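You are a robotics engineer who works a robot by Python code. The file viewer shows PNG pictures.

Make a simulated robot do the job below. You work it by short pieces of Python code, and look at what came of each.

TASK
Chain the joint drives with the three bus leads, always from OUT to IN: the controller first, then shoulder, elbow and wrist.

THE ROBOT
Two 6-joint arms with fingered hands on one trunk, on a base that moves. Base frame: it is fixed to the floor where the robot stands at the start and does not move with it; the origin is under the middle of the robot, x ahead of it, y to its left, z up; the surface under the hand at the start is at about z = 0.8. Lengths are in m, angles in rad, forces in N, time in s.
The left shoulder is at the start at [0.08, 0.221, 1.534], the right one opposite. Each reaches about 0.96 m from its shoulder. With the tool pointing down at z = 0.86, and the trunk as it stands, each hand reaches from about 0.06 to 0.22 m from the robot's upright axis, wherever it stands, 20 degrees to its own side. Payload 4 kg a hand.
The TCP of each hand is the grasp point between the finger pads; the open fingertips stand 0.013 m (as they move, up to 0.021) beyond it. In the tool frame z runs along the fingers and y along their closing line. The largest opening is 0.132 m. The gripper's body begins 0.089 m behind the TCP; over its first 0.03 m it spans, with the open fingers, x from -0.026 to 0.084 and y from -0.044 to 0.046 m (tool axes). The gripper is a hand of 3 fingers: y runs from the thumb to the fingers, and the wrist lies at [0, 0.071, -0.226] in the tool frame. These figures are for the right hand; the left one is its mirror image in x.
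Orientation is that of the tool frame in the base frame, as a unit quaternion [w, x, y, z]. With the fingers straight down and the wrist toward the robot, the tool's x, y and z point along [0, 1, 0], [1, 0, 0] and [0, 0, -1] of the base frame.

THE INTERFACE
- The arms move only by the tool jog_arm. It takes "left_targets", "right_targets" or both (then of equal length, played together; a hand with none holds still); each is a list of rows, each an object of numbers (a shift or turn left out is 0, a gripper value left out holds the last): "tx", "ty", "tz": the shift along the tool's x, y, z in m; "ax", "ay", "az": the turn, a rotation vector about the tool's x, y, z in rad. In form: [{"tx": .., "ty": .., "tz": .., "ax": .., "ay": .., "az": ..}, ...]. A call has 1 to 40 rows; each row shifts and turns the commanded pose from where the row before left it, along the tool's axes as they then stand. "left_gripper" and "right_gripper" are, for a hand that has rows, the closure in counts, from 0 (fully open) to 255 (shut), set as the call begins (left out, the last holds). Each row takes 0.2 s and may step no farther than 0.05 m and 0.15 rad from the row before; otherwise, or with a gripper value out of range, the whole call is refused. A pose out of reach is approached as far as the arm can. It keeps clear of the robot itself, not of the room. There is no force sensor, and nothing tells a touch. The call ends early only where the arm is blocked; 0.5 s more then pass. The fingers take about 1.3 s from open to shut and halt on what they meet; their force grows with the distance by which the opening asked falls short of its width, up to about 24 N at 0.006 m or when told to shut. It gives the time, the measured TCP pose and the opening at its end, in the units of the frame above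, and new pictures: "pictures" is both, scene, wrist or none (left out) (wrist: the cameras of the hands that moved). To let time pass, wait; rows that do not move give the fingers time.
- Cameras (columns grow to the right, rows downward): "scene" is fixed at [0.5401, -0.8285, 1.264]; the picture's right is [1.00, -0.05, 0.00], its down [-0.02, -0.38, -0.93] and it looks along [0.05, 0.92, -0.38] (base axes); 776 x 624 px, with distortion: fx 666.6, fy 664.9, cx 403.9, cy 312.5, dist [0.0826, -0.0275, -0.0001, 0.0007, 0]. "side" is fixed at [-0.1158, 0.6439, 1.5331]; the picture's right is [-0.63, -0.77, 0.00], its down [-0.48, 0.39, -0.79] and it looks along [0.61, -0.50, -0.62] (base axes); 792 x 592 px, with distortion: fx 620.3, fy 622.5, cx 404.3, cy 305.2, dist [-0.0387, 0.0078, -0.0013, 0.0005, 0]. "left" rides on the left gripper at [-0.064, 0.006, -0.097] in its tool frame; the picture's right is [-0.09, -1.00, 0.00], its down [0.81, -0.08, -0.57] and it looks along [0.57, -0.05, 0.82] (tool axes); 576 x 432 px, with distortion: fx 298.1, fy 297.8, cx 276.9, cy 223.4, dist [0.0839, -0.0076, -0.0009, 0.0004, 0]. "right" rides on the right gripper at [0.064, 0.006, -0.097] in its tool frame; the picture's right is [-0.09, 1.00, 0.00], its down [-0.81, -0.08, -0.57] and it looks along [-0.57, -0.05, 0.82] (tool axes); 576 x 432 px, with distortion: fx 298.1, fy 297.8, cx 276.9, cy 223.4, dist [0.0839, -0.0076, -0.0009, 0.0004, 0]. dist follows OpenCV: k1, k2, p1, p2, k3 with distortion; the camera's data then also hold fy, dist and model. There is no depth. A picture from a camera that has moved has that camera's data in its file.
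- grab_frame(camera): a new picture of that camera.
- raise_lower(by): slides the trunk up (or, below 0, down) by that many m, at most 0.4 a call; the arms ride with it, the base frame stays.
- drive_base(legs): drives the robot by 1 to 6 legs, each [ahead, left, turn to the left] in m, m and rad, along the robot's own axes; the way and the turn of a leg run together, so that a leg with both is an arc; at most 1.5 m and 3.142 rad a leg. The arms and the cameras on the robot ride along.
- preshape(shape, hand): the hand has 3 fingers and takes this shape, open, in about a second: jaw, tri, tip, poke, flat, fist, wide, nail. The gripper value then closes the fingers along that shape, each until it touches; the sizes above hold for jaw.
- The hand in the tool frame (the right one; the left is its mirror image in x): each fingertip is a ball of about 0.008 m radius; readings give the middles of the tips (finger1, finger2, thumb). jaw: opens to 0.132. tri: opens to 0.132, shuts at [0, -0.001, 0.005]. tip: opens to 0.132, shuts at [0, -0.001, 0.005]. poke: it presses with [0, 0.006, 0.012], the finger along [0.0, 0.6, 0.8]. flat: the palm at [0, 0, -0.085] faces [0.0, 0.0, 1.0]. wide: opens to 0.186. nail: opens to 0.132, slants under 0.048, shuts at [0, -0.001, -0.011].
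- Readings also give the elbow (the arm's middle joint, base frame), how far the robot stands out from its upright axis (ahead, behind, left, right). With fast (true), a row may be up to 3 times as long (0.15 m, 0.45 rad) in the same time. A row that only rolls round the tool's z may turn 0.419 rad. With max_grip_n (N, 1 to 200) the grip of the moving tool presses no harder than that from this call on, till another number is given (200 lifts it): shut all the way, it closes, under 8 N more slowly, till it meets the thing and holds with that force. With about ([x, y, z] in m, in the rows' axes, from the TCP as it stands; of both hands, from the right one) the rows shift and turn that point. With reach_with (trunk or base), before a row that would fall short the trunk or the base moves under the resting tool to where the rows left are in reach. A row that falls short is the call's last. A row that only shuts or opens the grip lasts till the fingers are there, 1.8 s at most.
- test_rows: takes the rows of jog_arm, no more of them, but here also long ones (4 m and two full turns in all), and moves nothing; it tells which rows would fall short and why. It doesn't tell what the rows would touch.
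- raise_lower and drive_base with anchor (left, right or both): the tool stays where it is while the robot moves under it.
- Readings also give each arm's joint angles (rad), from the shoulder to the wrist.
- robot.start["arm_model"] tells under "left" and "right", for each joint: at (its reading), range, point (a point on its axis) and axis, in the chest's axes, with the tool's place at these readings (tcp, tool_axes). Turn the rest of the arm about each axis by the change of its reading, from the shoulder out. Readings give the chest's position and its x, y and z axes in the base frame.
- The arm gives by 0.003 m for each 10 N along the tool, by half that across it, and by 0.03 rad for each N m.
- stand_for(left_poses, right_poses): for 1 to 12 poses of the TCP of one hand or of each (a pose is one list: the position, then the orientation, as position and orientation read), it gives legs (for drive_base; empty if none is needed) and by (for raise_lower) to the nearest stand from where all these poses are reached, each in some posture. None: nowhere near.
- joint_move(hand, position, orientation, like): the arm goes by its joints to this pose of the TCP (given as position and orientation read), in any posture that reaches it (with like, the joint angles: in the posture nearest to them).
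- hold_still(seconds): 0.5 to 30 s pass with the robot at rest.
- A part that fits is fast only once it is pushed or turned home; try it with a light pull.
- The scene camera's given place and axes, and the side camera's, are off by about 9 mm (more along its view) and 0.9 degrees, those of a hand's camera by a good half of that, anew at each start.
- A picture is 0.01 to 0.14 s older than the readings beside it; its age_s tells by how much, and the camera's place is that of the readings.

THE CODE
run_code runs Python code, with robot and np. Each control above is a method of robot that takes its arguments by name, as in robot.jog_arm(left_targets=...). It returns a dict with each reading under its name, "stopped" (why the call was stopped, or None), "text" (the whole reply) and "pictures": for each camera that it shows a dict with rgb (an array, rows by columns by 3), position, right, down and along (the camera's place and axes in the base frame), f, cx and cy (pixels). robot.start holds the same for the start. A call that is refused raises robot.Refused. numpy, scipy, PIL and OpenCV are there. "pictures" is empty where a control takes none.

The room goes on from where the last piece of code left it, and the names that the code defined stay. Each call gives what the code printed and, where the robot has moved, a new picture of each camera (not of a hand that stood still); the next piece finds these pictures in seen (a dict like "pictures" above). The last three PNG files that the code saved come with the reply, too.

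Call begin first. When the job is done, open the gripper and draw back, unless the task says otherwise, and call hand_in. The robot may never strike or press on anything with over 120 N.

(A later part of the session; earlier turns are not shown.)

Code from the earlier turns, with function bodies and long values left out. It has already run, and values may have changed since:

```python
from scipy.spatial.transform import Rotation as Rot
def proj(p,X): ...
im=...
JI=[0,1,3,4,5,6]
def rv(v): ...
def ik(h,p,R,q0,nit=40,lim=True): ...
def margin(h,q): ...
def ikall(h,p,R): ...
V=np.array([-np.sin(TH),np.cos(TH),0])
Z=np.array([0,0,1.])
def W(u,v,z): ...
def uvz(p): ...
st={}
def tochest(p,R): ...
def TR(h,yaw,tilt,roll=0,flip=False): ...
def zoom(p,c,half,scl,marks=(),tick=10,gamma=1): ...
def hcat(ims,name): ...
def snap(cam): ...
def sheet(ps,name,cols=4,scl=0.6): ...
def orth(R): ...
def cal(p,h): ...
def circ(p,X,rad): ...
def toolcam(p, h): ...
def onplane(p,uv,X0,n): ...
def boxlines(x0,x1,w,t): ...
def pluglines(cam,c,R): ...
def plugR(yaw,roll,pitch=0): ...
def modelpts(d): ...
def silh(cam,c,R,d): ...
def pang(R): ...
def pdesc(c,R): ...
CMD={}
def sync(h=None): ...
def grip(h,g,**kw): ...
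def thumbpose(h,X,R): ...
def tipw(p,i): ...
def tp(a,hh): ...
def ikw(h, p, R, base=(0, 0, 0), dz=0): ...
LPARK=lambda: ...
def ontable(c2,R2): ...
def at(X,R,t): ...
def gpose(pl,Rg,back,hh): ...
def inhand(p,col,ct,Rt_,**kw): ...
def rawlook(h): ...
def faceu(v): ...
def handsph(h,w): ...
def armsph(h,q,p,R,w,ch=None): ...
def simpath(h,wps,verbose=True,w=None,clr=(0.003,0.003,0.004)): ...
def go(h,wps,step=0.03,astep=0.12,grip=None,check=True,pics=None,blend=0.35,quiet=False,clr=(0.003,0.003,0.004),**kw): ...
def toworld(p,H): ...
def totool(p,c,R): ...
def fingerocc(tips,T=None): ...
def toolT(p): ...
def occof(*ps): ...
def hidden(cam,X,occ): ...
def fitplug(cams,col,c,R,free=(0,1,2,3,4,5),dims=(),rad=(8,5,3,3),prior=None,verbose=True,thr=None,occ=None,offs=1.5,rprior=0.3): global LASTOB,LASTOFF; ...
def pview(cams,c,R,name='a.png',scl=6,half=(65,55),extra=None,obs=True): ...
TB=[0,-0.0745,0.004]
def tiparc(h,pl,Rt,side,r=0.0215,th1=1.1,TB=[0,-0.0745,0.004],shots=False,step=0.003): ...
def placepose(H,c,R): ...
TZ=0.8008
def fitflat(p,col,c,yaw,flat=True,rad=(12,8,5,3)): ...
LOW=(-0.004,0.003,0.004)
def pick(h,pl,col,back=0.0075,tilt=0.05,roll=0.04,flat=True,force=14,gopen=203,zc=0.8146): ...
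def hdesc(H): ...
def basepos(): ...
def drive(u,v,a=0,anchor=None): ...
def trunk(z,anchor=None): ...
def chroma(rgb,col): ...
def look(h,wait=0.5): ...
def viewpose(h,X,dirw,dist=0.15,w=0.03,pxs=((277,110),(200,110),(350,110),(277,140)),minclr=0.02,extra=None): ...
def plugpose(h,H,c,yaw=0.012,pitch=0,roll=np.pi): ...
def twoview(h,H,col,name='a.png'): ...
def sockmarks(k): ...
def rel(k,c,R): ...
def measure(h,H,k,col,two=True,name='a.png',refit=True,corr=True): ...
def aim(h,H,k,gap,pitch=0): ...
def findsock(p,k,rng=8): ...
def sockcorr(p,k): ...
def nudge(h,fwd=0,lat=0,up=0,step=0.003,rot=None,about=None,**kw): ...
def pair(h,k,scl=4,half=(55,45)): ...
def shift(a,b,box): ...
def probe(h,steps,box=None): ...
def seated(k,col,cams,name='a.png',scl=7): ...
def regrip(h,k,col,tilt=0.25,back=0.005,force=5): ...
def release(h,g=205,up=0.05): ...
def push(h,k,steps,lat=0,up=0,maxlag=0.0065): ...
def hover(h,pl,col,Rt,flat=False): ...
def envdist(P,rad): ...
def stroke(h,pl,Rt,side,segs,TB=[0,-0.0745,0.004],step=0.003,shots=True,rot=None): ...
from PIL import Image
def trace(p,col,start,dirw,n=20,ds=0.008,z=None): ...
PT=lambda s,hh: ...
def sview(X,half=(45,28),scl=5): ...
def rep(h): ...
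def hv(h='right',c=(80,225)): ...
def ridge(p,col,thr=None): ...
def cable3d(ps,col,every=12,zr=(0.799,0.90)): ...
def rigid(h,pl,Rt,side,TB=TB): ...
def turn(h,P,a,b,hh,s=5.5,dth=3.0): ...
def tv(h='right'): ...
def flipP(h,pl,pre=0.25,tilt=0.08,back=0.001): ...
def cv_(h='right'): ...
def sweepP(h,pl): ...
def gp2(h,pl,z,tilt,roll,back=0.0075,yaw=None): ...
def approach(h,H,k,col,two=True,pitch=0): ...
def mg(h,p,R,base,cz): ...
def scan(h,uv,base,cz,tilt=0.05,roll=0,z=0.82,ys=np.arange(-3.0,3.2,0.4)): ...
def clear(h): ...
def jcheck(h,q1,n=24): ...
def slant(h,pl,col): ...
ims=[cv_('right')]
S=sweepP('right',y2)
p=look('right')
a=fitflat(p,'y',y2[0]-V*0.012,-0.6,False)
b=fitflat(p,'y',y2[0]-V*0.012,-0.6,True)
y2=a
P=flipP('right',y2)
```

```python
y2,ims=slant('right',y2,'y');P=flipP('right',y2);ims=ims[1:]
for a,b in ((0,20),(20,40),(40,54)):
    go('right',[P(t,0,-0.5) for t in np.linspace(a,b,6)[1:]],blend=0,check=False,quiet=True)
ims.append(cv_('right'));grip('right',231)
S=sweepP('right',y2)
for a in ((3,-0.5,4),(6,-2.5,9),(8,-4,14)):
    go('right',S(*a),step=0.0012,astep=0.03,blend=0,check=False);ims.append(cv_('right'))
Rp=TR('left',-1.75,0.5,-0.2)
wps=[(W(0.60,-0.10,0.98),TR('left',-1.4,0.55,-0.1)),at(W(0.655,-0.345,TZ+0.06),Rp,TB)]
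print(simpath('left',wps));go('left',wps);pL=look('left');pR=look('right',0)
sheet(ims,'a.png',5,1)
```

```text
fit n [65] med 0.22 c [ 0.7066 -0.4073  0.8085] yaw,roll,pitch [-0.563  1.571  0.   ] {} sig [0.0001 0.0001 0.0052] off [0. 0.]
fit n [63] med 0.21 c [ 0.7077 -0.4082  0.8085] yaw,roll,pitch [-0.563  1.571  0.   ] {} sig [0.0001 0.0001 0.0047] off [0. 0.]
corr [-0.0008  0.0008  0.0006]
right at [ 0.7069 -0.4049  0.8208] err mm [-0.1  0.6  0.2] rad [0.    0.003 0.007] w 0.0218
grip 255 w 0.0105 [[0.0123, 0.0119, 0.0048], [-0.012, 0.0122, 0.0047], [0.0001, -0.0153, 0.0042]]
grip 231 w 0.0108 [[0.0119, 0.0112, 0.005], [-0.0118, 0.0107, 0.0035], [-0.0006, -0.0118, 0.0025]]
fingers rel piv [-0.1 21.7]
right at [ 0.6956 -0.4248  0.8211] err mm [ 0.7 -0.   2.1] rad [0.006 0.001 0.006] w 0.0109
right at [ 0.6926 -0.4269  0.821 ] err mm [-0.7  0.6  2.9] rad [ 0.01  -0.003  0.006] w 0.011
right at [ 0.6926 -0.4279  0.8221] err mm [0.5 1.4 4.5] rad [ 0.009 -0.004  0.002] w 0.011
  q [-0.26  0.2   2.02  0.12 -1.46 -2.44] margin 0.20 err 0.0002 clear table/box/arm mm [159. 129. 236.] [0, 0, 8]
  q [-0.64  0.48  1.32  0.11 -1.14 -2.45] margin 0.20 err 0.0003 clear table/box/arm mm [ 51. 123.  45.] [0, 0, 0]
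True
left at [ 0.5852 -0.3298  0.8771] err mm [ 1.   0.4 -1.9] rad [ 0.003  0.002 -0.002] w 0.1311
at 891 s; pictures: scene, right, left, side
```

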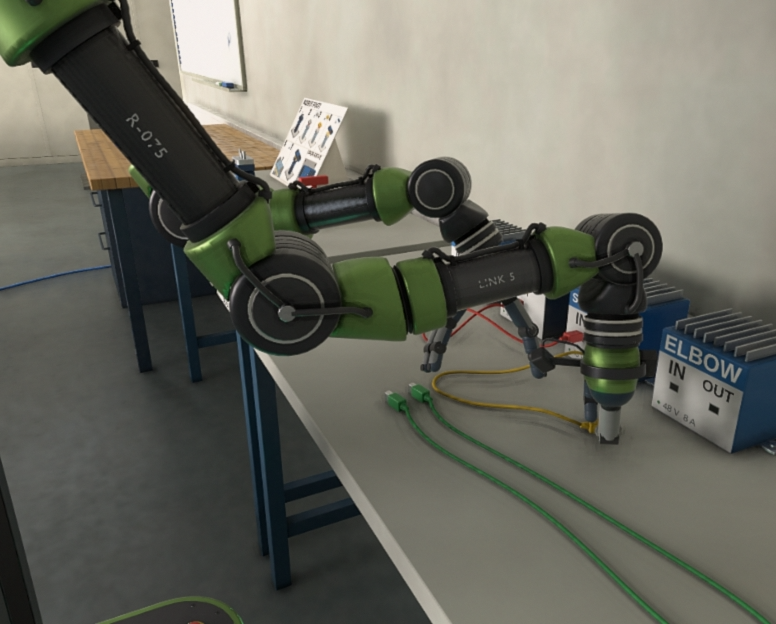

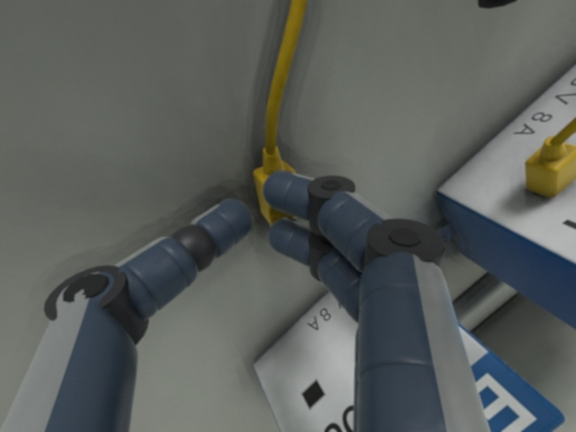

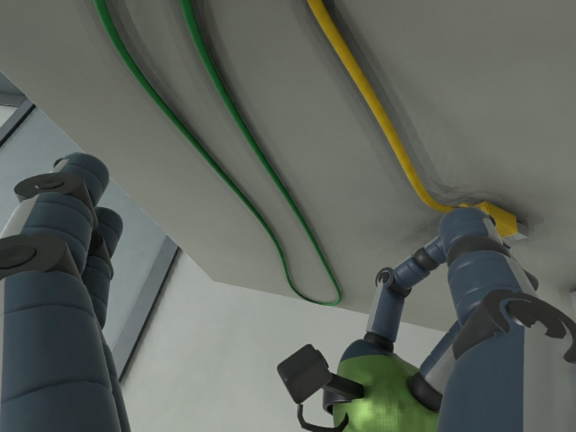

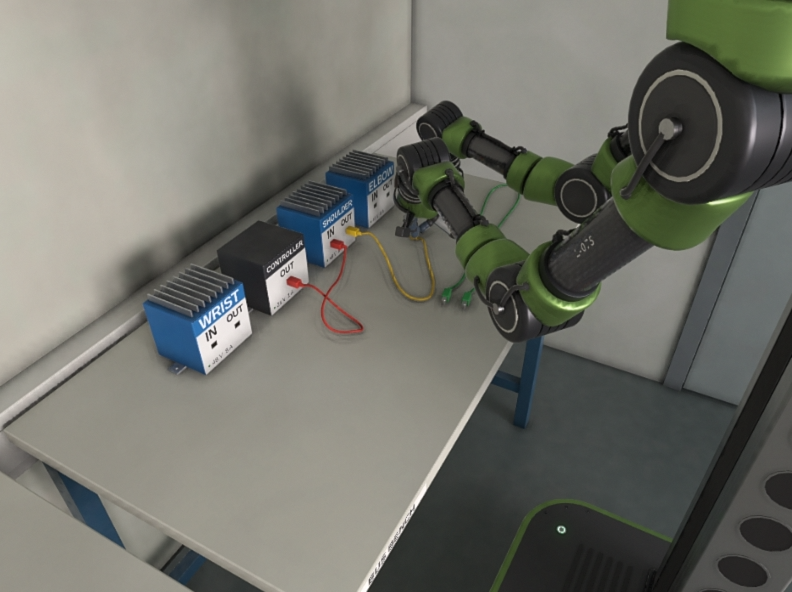

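```python
go('right',S(8,-2.5,14),step=0.001,blend=0,check=False)
pL=look('left');pR=look('right',0)
Y=cable3d([pR,pL],'y',14,zr=(0.799,0.84));Y=Y[(Y[:,3]<1.2)&(Y[:,1]<-0.33)];print(np.round(Y[np.argsort(Y[:,1])],4))
Y2=cable3d([pL,pR],'y',14,zr=(0.799,0.84));Y2=Y2[(Y2[:,3]<1.2)&(Y2[:,1]<-0.33)];print(np.round(Y2[np.argsort(Y2[:,1])],4))
ps=snap('scene');hcat([zoom(ps,(560,415),(70,35),7,gamma=0.8),zoom(pR,(270,190),(50,50),5,gamma=0.7)],'a.png')
```

```text
right at [ 0.6916 -0.4304  0.8233] err mm [-0.5 -1.1  4.2] rad [0.012 0.001 0.006] w 0.0109
[[ 0.6962 -0.4064  0.8025  0.3572]
 [ 0.6727 -0.4009  0.811   0.2009]
 [ 0.6678 -0.3976  0.813   0.1082]
 [ 0.6637 -0.3943  0.8145  0.3299]
 [ 0.6605 -0.3909  0.8155  0.2607]
 [ 0.6579 -0.3873  0.816   0.3493]
 [ 0.6552 -0.384   0.817   0.5165]
 [ 0.6529 -0.3809  0.817   0.424 ]
 [ 0.6507 -0.3779  0.8175  0.2732]
 [ 0.6486 -0.3751  0.8175  0.5302]
 [ 0.6463 -0.3724  0.8165  0.4287]]
[[ 0.7171 -0.4273  0.8     0.1552]
 [ 0.6959 -0.4069  0.801   0.4655]
 [ 0.6834 -0.405   0.8035  0.2685]
 [ 0.6687 -0.3987  0.813   0.6439]
 [ 0.658  -0.3879  0.8165  0.4848]
 [ 0.6499 -0.3768  0.8175  0.39  ]]
at 892 s; pictures: scene, side, a.png
```

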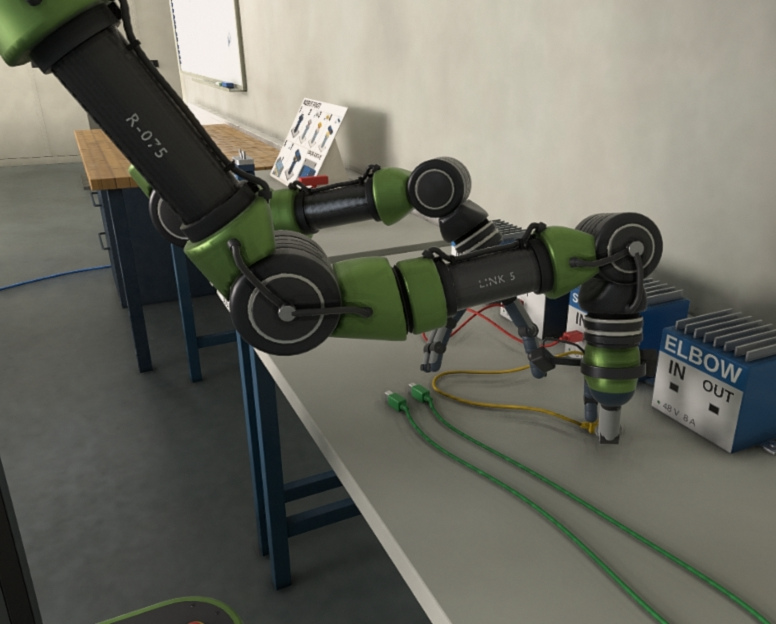

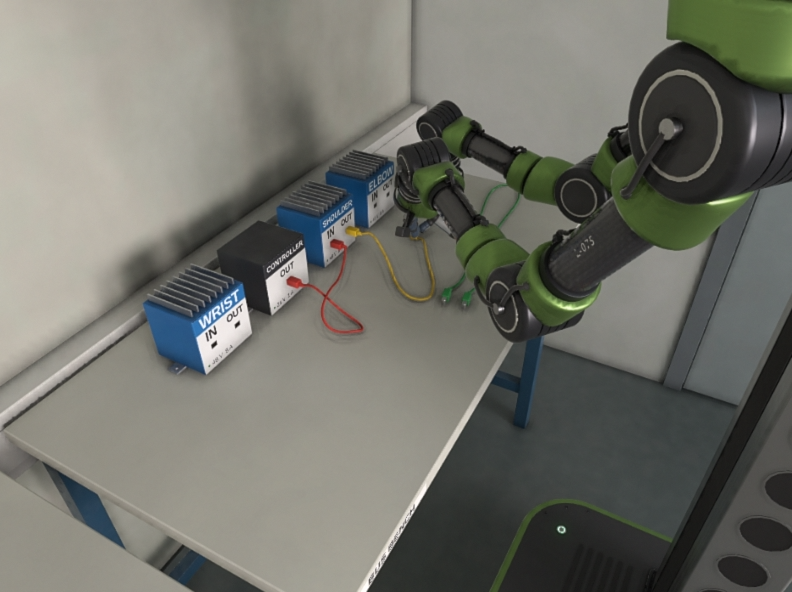

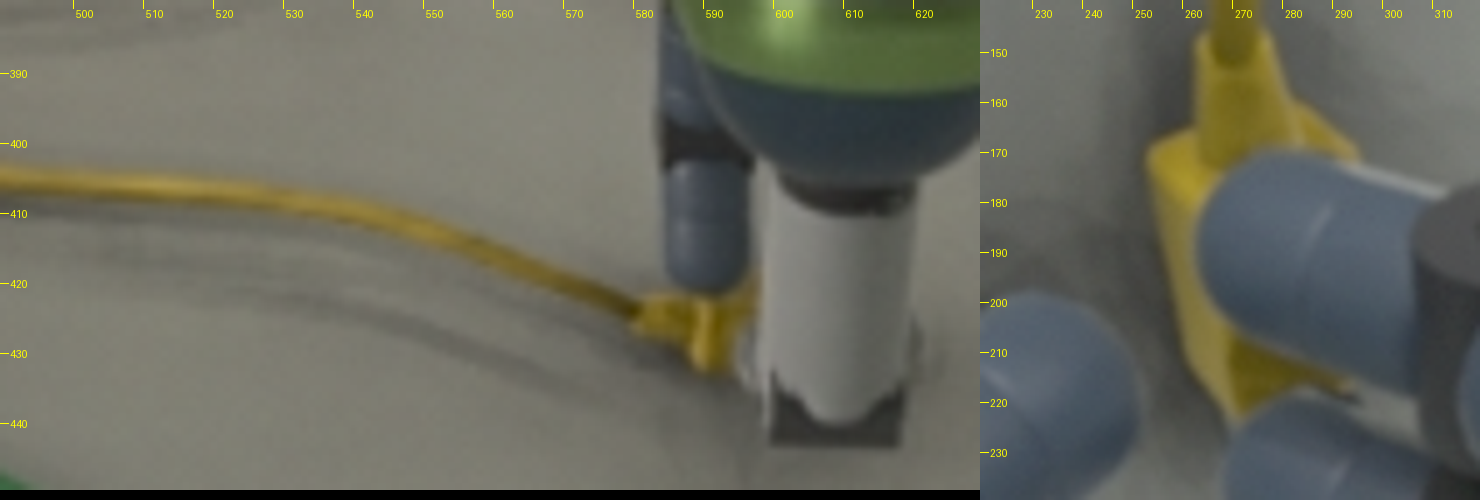

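```python
Xp=W(0.6565,-0.3855,TZ)+W(0.8,0.6,0)*0.0008
wps=[at(Xp+Z*0.045,Rp,TB),at(Xp+Z*0.029,Rp,TB),at(Xp+Z*0.0092,Rp,TB)]
print(simpath('left',wps,clr=LOW));go('left',wps[:2],step=0.008);p=look('left')
Tp,TRr=toolT(p);tb=Tp+TRr@np.array(TB);print('thumb by cam',uvz(tb))
pR=look('right',0);ps=snap('scene')
Y=cable3d([pR,p],'y',10,zr=(0.799,0.84));Y=Y[(Y[:,3]<1.2)&(Y[:,1]<-0.33)];print(np.round(Y[np.argsort(Y[:,1])],4))
hcat([zoom(p,(460,220),(70,60),4,marks=[circ(p,tb,0.008)],gamma=0.8),zoom(pR,(330,60),(90,60),4,marks=[circ(pR,tb,0.008)],gamma=0.7)],'a.png')
```

```text
q [-0.69  0.56  1.15  0.08 -1.05 -2.41] margin 0.56 err 0.0000 clear table/box/arm mm [ 36. 135.  21.] [0, 2, 0]
  q [-0.69  0.56  1.1   0.09 -1.   -2.41] margin 0.56 err 0.0001 clear table/box/arm mm [ 20. 136.  21.] [0, 2, 0]
  q [-0.69  0.56  1.04  0.09 -0.94 -2.42] margin 0.56 err 0.0002 clear table/box/arm mm [ -0. 136.  23.] [0, 2, 0]
True
left at [ 0.5862 -0.3713  0.8481] err mm [-0.1 -1.   0.1] rad [ 0.003  0.002 -0.002] w 0.1311
thumb by cam [ 0.6582 -0.388   0.8293]
[[ 0.7122 -0.4279  0.8005  0.2368]
 [ 0.708  -0.4246  0.812   0.4391]
 [ 0.7009 -0.4235  0.799   0.4419]
 [ 0.6929 -0.4198  0.803   0.2827]
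 [ 0.6894 -0.4188  0.7995  0.1551]
 [ 0.6888 -0.413   0.805   0.4926]
 [ 0.6856 -0.4088  0.8075  0.2371]
 [ 0.6843 -0.4081  0.8165  0.1759]
 [ 0.6814 -0.4064  0.808   0.4438]
 [ 0.6938 -0.4055  0.811   0.6207]
 [ 0.6602 -0.3919  0.8145  0.6216]
 [ 0.6531 -0.3833  0.817   0.2439]
 [ 0.6519 -0.3808  0.818   0.4866]
 [ 0.6506 -0.3784  0.819   0.2634]
 [ 0.6491 -0.3764  0.819   0.5753]
 [ 0.6478 -0.3743  0.819   0.2913]
 [ 0.6463 -0.3725  0.819   0.7876]]
at 895 s; pictures: scene, left, side, a.png
```

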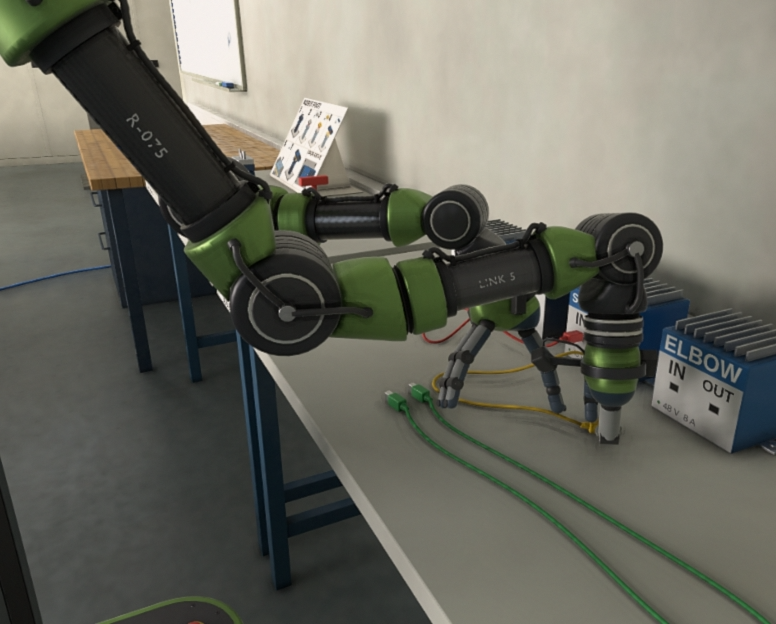

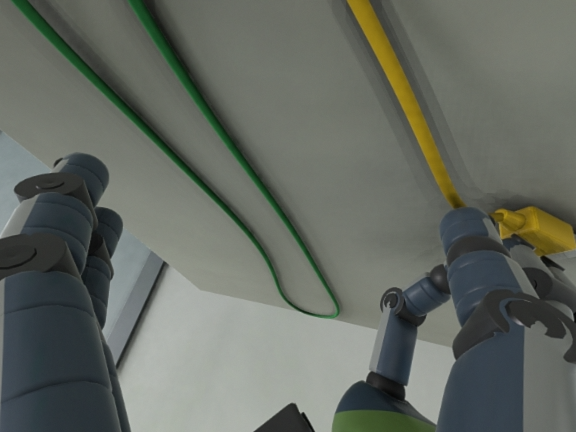

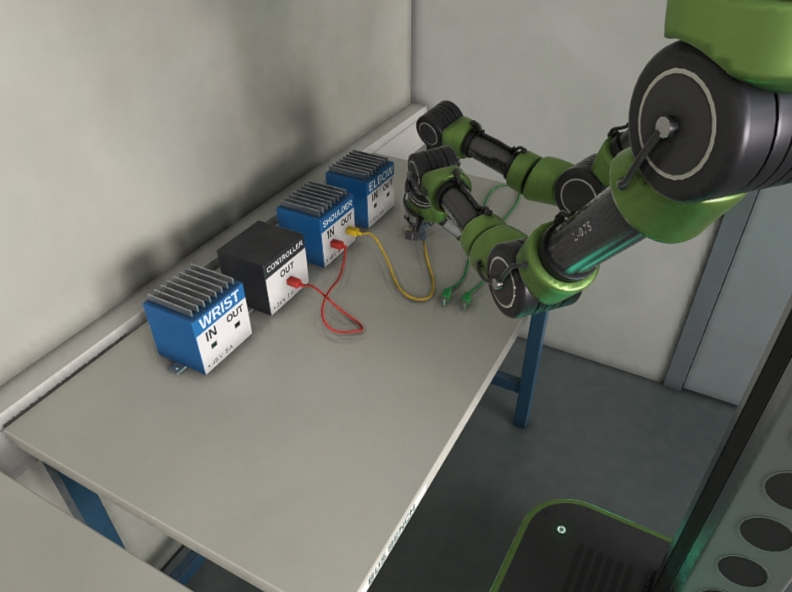

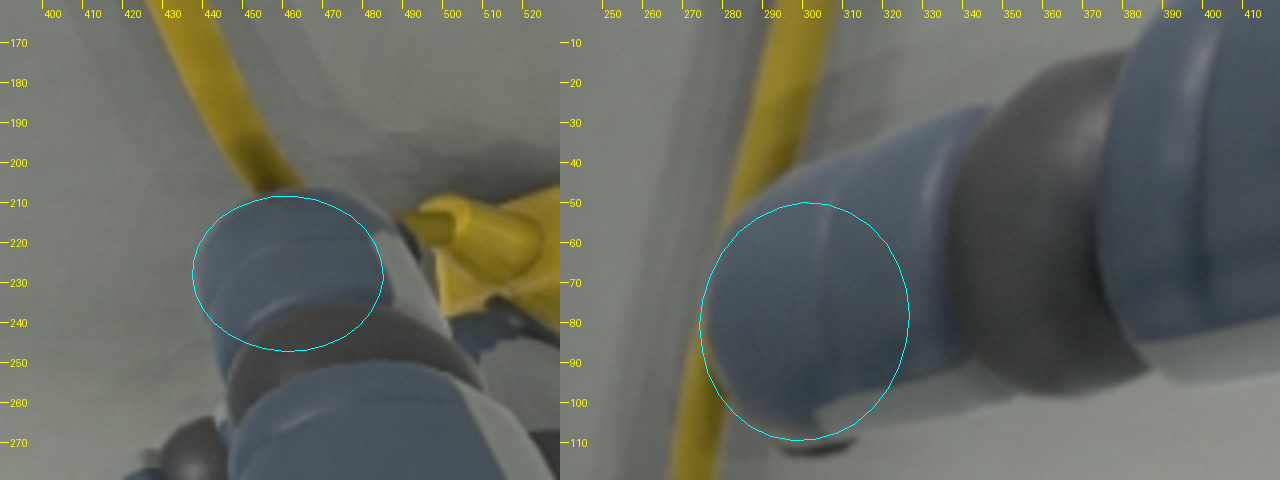

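```python
ims=[]
def pv(): return hcat_([zoom(snap('left'),(470,210),(70,45),3,gamma=0.8),zoom(snap('scene'),(570,410),(45,29),4.6,gamma=0.8)])
def hcat_(L):
    H=max(i.size[1] for i in L);o=Image.new('RGB',(sum(i.size[0] for i in L),H));x=0
    for i in L:o.paste(i,(x,0));x+=i.size[0]
    return o
def pv(): return hcat_([zoom(snap('left'),(470,210),(70,45),3,gamma=0.8),zoom(snap('scene'),(570,410),(42,27),5,gamma=0.8)])
for hh in (0.02,0.014,0.009):
    go('left',at(Xp+Z*hh,Rp,TB),step=0.0025,blend=0,clr=LOW,quiet=True);rep('left');ims.append(pv())
sheet(ims,'a.png',1,1)
```

```text
thumb [ 0.6587 -0.386   0.8209] h 20.1 lag [-0.7  0.2  0.2] defl [ 0.001 -0.002 -0.003] [ 0.0006 -0.0754  0.0039]
thumb [ 0.6587 -0.3866  0.8138] h 13.0 lag [0.3 1.  1.1] defl [ 0.    -0.005 -0.002] [ 0.0002 -0.0764  0.0039]
thumb [ 0.6597 -0.385   0.8117] h 10.9 lag [-1.2  0.2 -1.7] defl [-0.001 -0.007 -0.001] [-0.0005 -0.0757  0.0038]
at 899 s; pictures: scene, left, side, a.png
```

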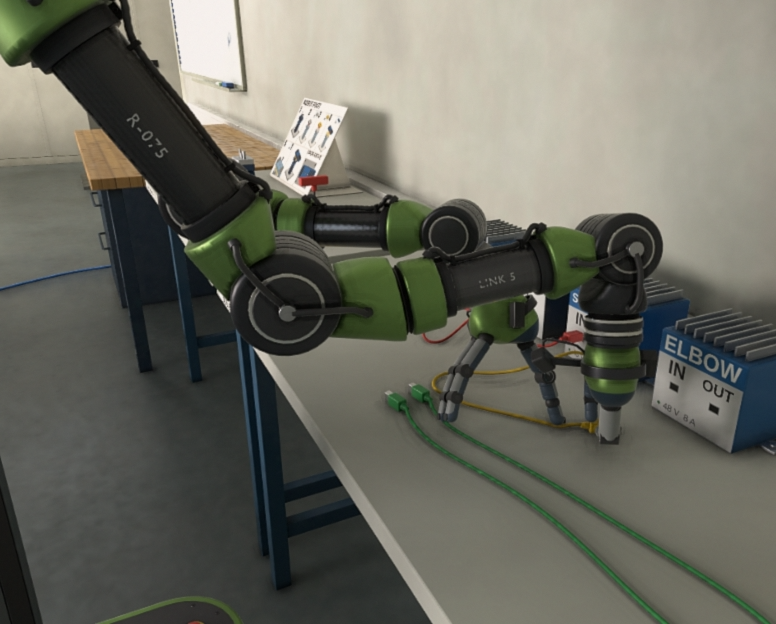

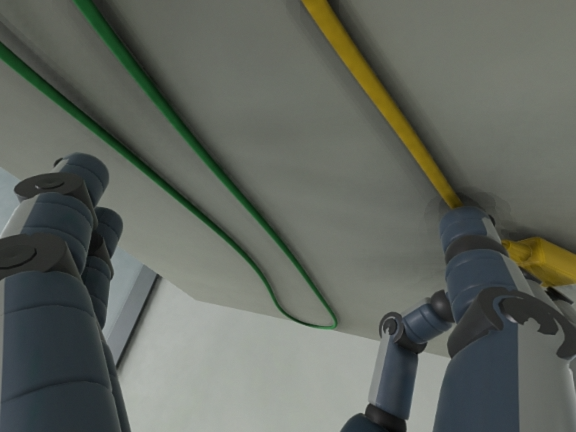

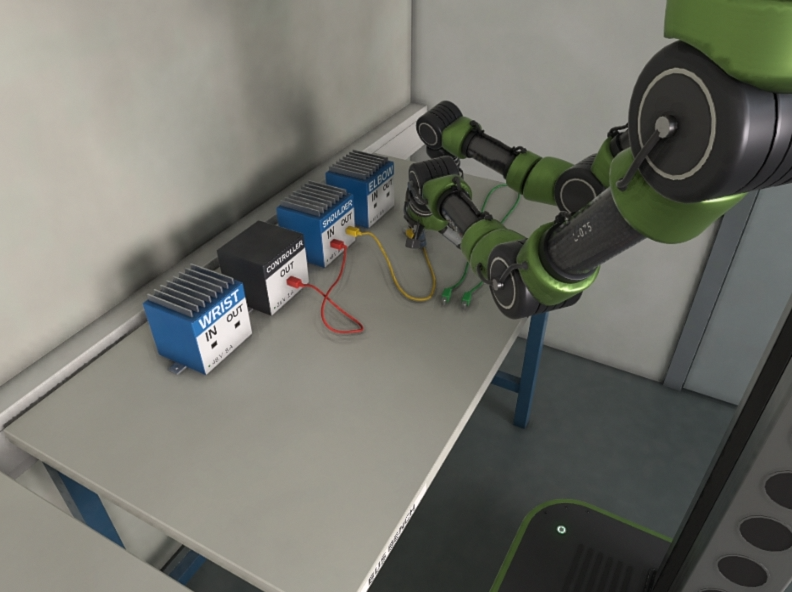

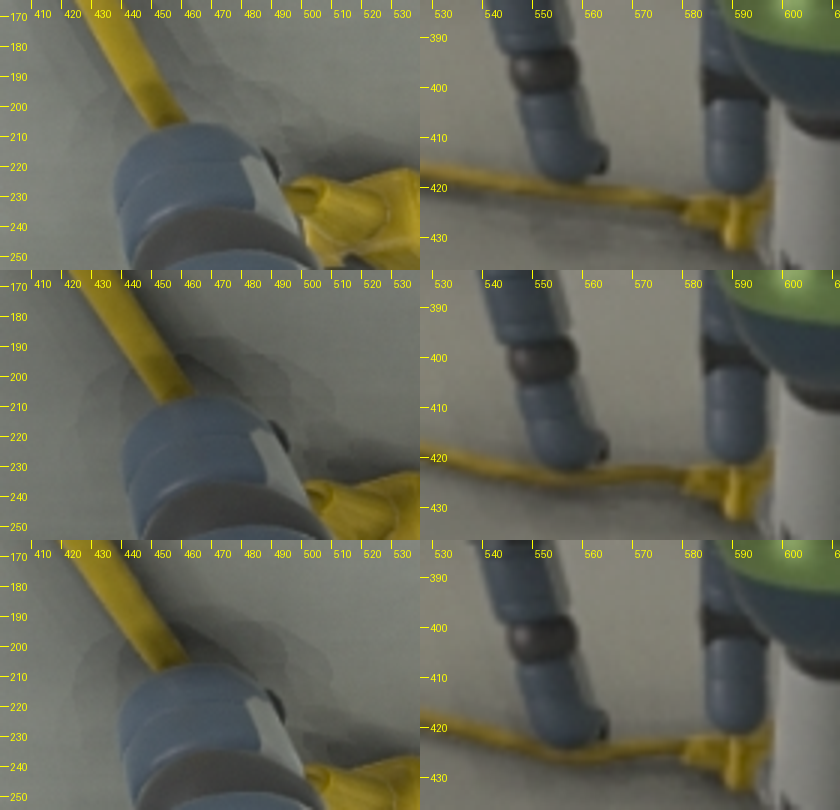

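```python
ims=[]
for a in ((8,1,14),(8,5,15),(8,11,16)):
    go('right',S(*a),step=0.0015,astep=0.03,blend=0,check=False,quiet=True);ims.append(pv())
sheet(ims,'a.png',1,1)
yg=(W(0.70,-0.414,0.81),plugR(-0.6,np.pi,0.33))
w0=st['right_grip_width']
for t,r in ((0.3,0.08),(0.2,0.1),(0.1,0.1)):
    print(t,simpath('right',[S(8,20,16),gp2('right',yg,0.033,t,r),gp2('right',yg,0.0125,t,r)],w=0.03,clr=LOW))
```

```text
q [ 0.2   0.46  1.33 -0.3  -1.82 -1.24] margin 0.19 err 0.0001 clear table/box/arm mm [14. 73. 30.] [0, 5, 8]
  q [-0.01  0.43  1.32 -0.69 -1.85 -1.01] margin 0.15 err 0.0001 clear table/box/arm mm [ 19.  72. -26.] [0, 5, 21]
  q [-0.01  0.43  1.26 -0.68 -1.81 -0.97] margin 0.15 err 0.0002 clear table/box/arm mm [  0.  72. -27.] [8, 5, 21]
0.3 False
  q [ 0.2   0.46  1.33 -0.3  -1.82 -1.24] margin 0.19 err 0.0001 clear table/box/arm mm [14. 73. 30.] [0, 5, 8]
  q [ 0.02  0.48  1.26 -0.63 -1.89 -1.07] margin 0.12 err 0.0001 clear table/box/arm mm [ 19.  70. -11.] [0, 6, 21]
  q [ 0.02  0.48  1.2  -0.62 -1.84 -1.04] margin 0.12 err 0.0002 clear table/box/arm mm [  1.  70. -14.] [0, 5, 21]
0.2 False
  q [ 0.2   0.46  1.33 -0.3  -1.82 -1.24] margin 0.19 err 0.0001 clear table/box/arm mm [14. 73. 30.] [0, 5, 8]
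  q [ 0.04  0.54  1.17 -0.59 -1.92 -1.13] margin 0.09 err 0.0001 clear table/box/arm mm [19. 66.  2.] [0, 6, 14]
  q [ 0.04  0.54  1.11 -0.58 -1.87 -1.09] margin 0.09 err 0.0002 clear table/box/arm mm [ 1. 66.  1.] [0, 6, 14]
0.1 False
at 902 s; pictures: scene, right, side, a.png
```

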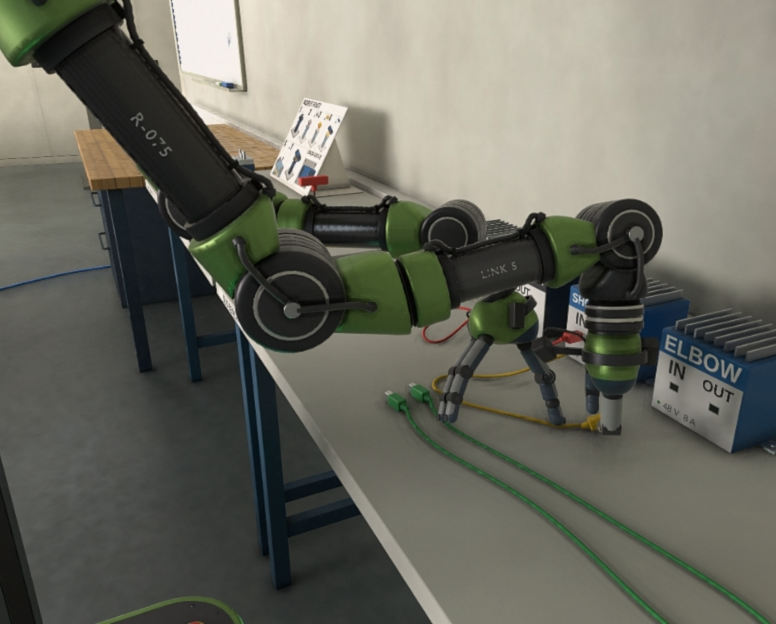

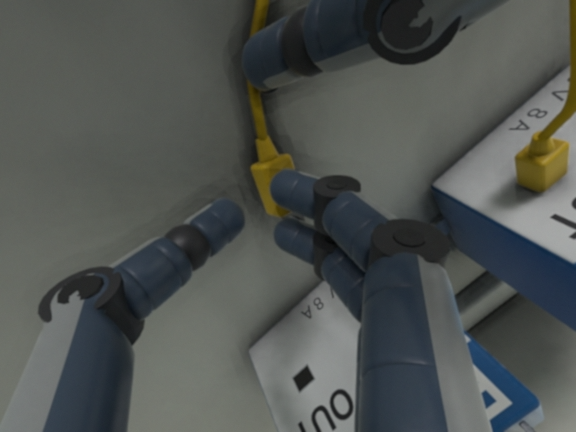

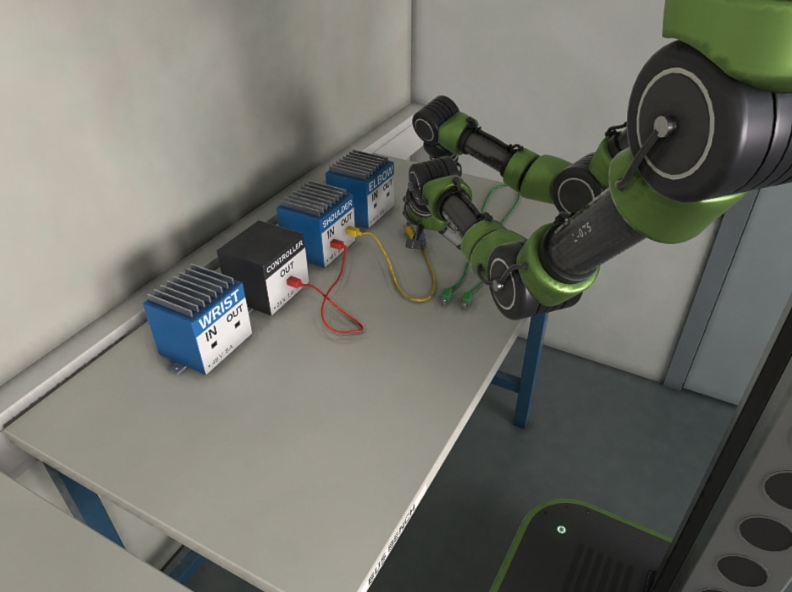

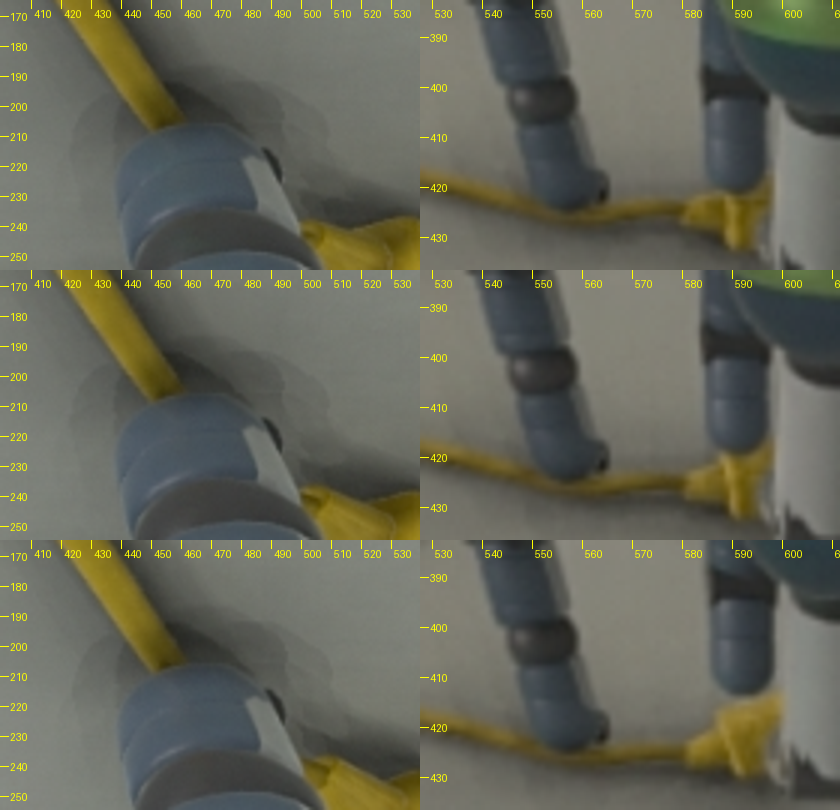

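```python
go('right',S(10,24,22),step=0.004,clr=LOW,quiet=True);grip('right',195)
pR=look('right');pL=look('left',0)
y2f=fitplug([pL,pR],'y',W(0.70,-0.414,0.812),plugR(-0.6,np.pi,0.4),occ=occof(pL,pR),rad=(10,8,5,3,3));pview([pL,pR],*y2f,half=(45,45),scl=7)
```

```text
grip 195 w 0.0319 [[0.0124, 0.0234, 0.0052], [-0.0121, 0.0248, 0.0056], [0.0001, -0.0253, 0.0038]]
fit n [35, 64] med 0.16 c [ 0.7029 -0.4127  0.8138] yaw,roll,pitch [-0.396  2.774  0.408] {} sig [0.0006 0.0005 0.0006 0.0171 0.0077 0.0082] off [-0.4 -0.8 -2.3  1.7]
at 905 s; pictures: scene, right, side, a.png
```

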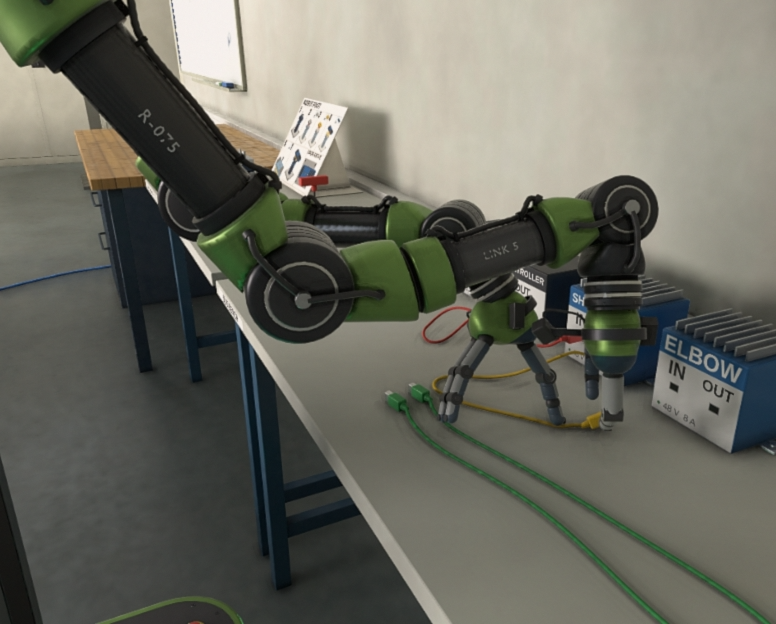

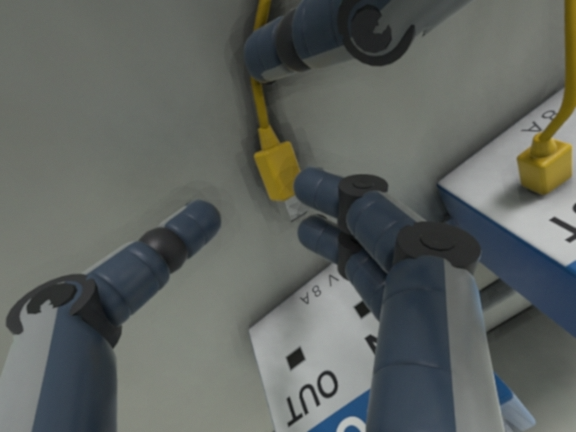

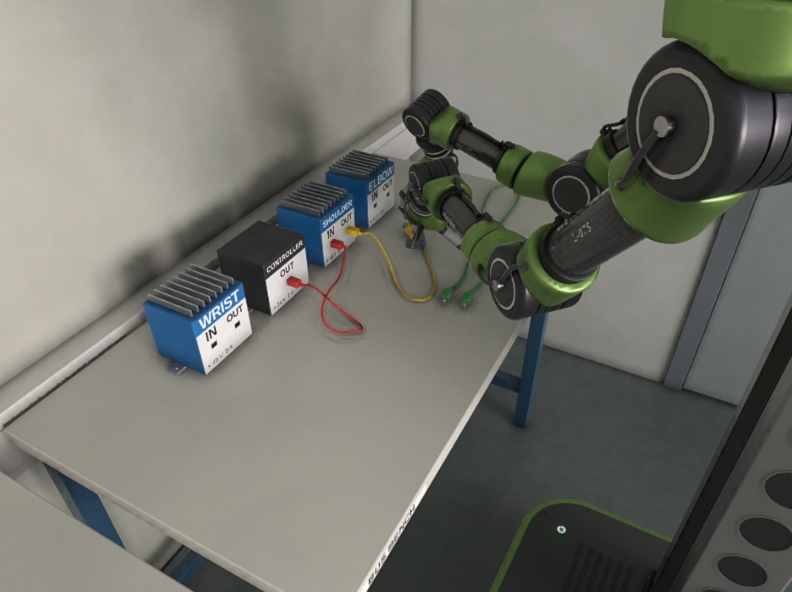

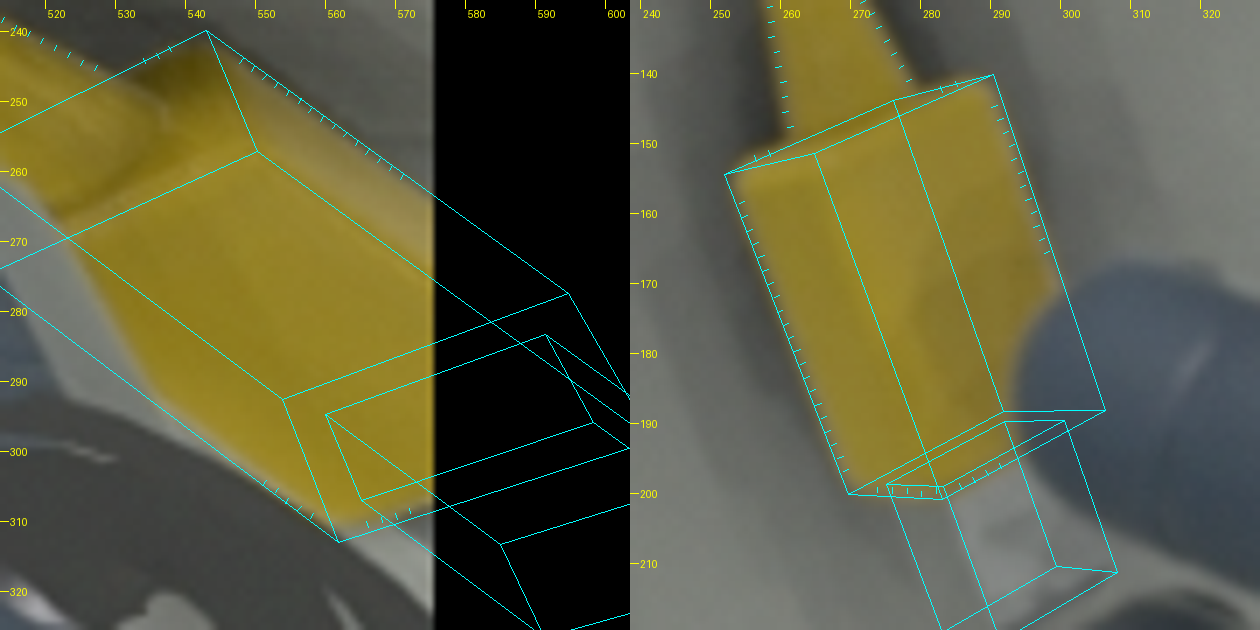

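```python
def spheres(h,p,R,w):
    q,e=ik(h,*tochest(p,R),np.array(st[h+'_joint angles']));P,r=armsph(h,q,p,R,w);return P,r,margin(h,q) if e<2e-3 else -1
def gap(pl_,pr_):
    A,ra,ma=spheres('left',*pl_,0.131);B,rb,mb=spheres('right',*pr_,0.03)
    D=np.linalg.norm(A[:,None]-B[None],axis=2)-ra[:,None]-rb[None];i,j=np.unravel_index(D.argmin(),D.shape)
    d,db=envdist(A[1:],ra[1:]);return round(D.min()*1000),int(i),int(j),round(ma,2),round(mb,2),round(d.min()*1000),round(db.min()*1000)
yg=(y2f[0],plugR(-0.45,np.pi,0.4))
for ry,rt,rr in ((-0.45,0.3,0.05),(-0.45,0.2,0.0),(-0.45,0.2,-0.15)):
  print('right',ry,rt,rr)
  for ly in (-1.5,-1.75,-2.0):
    print('  ',ly,[(lt,lr,gap(at(Xp+Z*0.0095,TR('left',ly,lt,lr),TB),gp2('right',yg,0.018,rt,rr,yaw=ry))) for lt,lr in ((0.5,-0.2),(0.65,-0.2),(0.65,-0.4))])
```

```text
right -0.45 0.3 0.05
   -1.5 [(0.5, -0.2, (-51, 17, 21, np.float64(0.97), np.float64(0.27), 20, 141)), (0.65, -0.2, (-20, 17, 21, np.float64(0.99), np.float64(0.27), 18, 141)), (0.65, -0.4, (-17, 17, 21, np.float64(0.93), np.float64(0.27), 18, 134))]
   -1.75 [(0.5, -0.2, (-27, 17, 21, np.float64(0.58), np.float64(0.27), 20, 136)), (0.65, -0.2, (4, 17, 21, np.float64(0.56), np.float64(0.27), 18, 135)), (0.65, -0.4, (-6, 17, 17, np.float64(0.56), np.float64(0.27), 18, 120))]
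   -2.0 [(0.5, -0.2, (-6, 17, 17, np.float64(0.2), np.float64(0.27), 20, 125)), (0.65, -0.2, (11, 2, 10, np.float64(0.15), np.float64(0.27), 18, 121)), (0.65, -0.4, (-10, 17, 17, np.float64(0.19), np.float64(0.27), 18, 101))]
right -0.45 0.2 0.0
   -1.5 [(0.5, -0.2, (-41, 17, 20, np.float64(0.97), np.float64(0.21), 20, 141)), (0.65, -0.2, (-15, 17, 20, np.float64(0.99), np.float64(0.21), 18, 141)), (0.65, -0.4, (-21, 17, 21, np.float64(0.93), np.float64(0.21), 18, 134))]
   -1.75 [(0.5, -0.2, (-28, 17, 21, np.float64(0.58), np.float64(0.21), 20, 136)), (0.65, -0.2, (4, 17, 21, np.float64(0.56), np.float64(0.21), 18, 135)), (0.65, -0.4, (0, 17, 21, np.float64(0.56), np.float64(0.21), 18, 120))]
   -2.0 [(0.5, -0.2, (-8, 17, 21, np.float64(0.2), np.float64(0.21), 20, 125)), (0.65, -0.2, (15, 2, 10, np.float64(0.15), np.float64(0.21), 18, 121)), (0.65, -0.4, (-6, 17, 17, np.float64(0.19), np.float64(0.21), 18, 101))]
right -0.45 0.2 -0.15
   -1.5 [(0.5, -0.2, (-67, 17, 20, np.float64(0.97), np.float64(0.18), 20, 141)), (0.65, -0.2, (-38, 17, 20, np.float64(0.99), np.float64(0.18), 18, 141)), (0.65, -0.4, (-44, 17, 21, np.float64(0.93), np.float64(0.18), 18, 134))]
   -1.75 [(0.5, -0.2, (-48, 17, 21, np.float64(0.58), np.float64(0.18), 20, 136)), (0.65, -0.2, (-19, 17, 21, np.float64(0.56), np.float64(0.18), 18, 135)), (0.65, -0.4, (-28, 17, 21, np.float64(0.56), np.float64(0.18), 18, 120))]
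   -2.0 [(0.5, -0.2, (-36, 17, 21, np.float64(0.2), np.float64(0.18), 20, 125)), (0.65, -0.2, (-5, 17, 21, np.float64(0.15), np.float64(0.18), 18, 121)), (0.65, -0.4, (-27, 17, 17, np.float64(0.19), np.float64(0.18), 18, 101))]
at 905 s; pictures: none, as the robot has not moved
```

```python
Rp2=TR('left',-2.0,0.65,-0.15)
Xp2=CMD['left'][0]+CMD['left'][1]@np.array(TB)
dr=W(-0.68,-0.73,0)
print(simpath('left',[at(Xp2,Rp2,TB)],clr=LOW))
def pf(pl,both=True):
    pR=look('right',0.2);pL=look('left',0);cams=[pL,pR] if both else [pR]
    pl=fitplug(cams,'y',*pl,occ=occof(*cams),rad=(10,8,5,3,3));return pl,zoom(pR,proj(pR,pl[0])[0],(45,45),4,marks=pluglines(pR,*pl),gamma=0.75)
Rs=[Rp@rv(Rot.from_matrix(Rp.T@Rp2).as_rotvec()*t) for t in np.linspace(0,1,7)[1:]]
go('left',[at(Xp2+dr*0.001*(i+1)/6,R_,TB) for i,R_ in enumerate(Rs)],blend=0,check=False);rep('left')
y2f,im=pf(y2f);ims=[im]
for s in (0.003,0.005):
    go('left',at(Xp2+dr*s,Rp2,TB),step=0.001,blend=0,check=False,quiet=True);rep('left');y2f,im=pf(y2f);ims.append(im)
hcat(ims,'a.png')
```

```text
q [-0.59  0.56  0.97  0.5  -0.87 -2.88] margin 0.13 err 0.0000 clear table/box/arm mm [ -0. 125.  32.] [0, 12, 1]
True
left at [ 0.5919 -0.3538  0.8245] err mm [ 1.  -0.7  0.4] rad [ 0.    -0.014  0.002] w 0.1311
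thumb [ 0.6573 -0.3867  0.8109] h 10.1 lag [-1.   0.7 -0.4] defl [ 0.    -0.014  0.002] [ 0.0002 -0.0743  0.0045]
Traceback (most recent call last):
  File "code158", line 10, in <module>
    y2f,im=pf(y2f);ims=[im]
           ~~^^^^^
  File "code158", line 6, in pf
    pR=look('right',0.2);pL=look('left',0);cams=[pL,pR] if both else [pR]
  File "code51", line 9, in look
    if wait: upd(robot.hold_still(seconds=wait))
                 ~~~~~~~~~~~~~~~~^^^^^^^^^^^^^^
Refused: 0.2 is not a number from 0.5 to 30
at 907 s; pictures: scene, left, side
```

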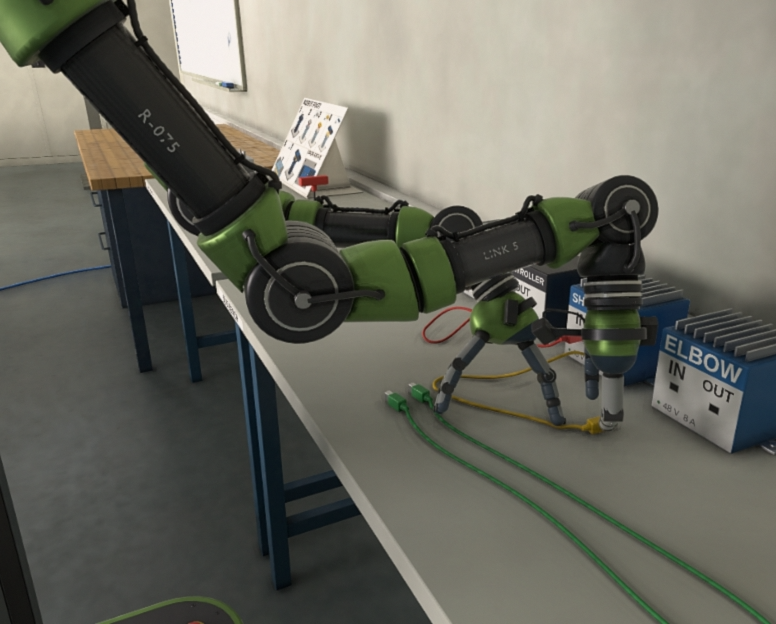

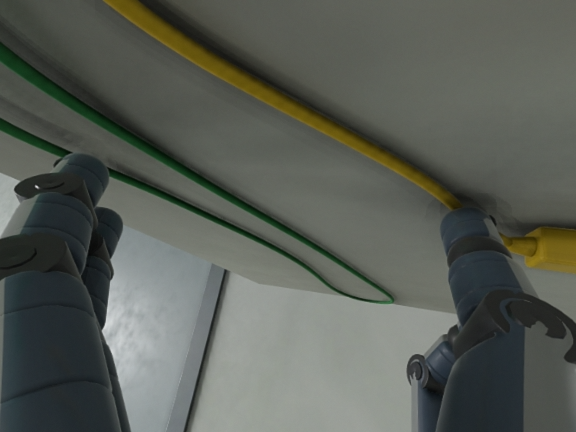

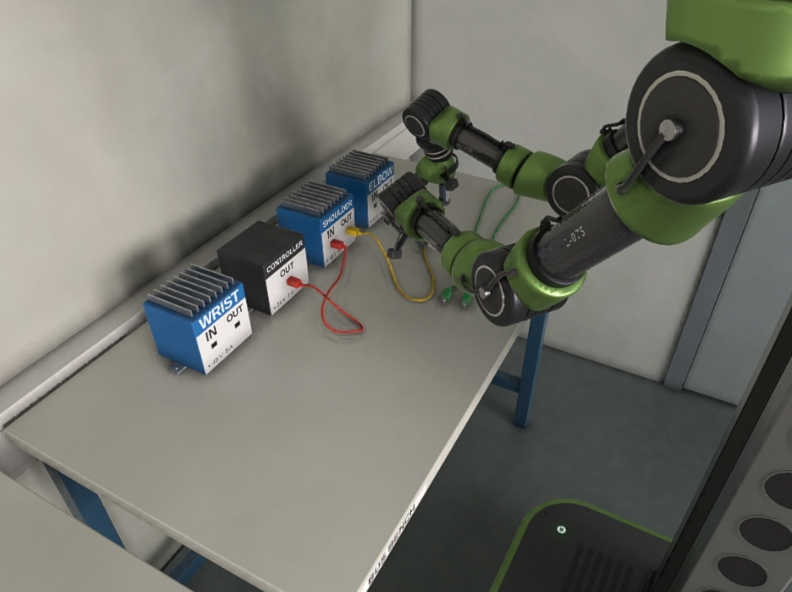

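```python
pR=look('right')
a=fitflat(pR,'y',y2f[0],-0.3,False);b=fitflat(pR,'y',y2f[0],-0.3,True)
hcat([zoom(pR,proj(pR,a[0])[0],(45,55),6,marks=pluglines(pR,*a),gamma=0.75),Image.fromarray(pR['rgb'])],'a.png')
```

```text
fit n [66] med 0.04 c [ 0.7001 -0.4174  0.8085] yaw,roll,pitch [-0.128  1.571  0.   ] {} sig [0.0001 0.0001 0.0048] off [0. 0.]
fit n [67] med 1.22 c [ 0.7016 -0.4172  0.8075] yaw,roll,pitch [-0.107  3.142  0.   ] {} sig [0.0002 0.0002 0.0106] off [0. 0.]
at 908 s; pictures: scene, side, a.png
```

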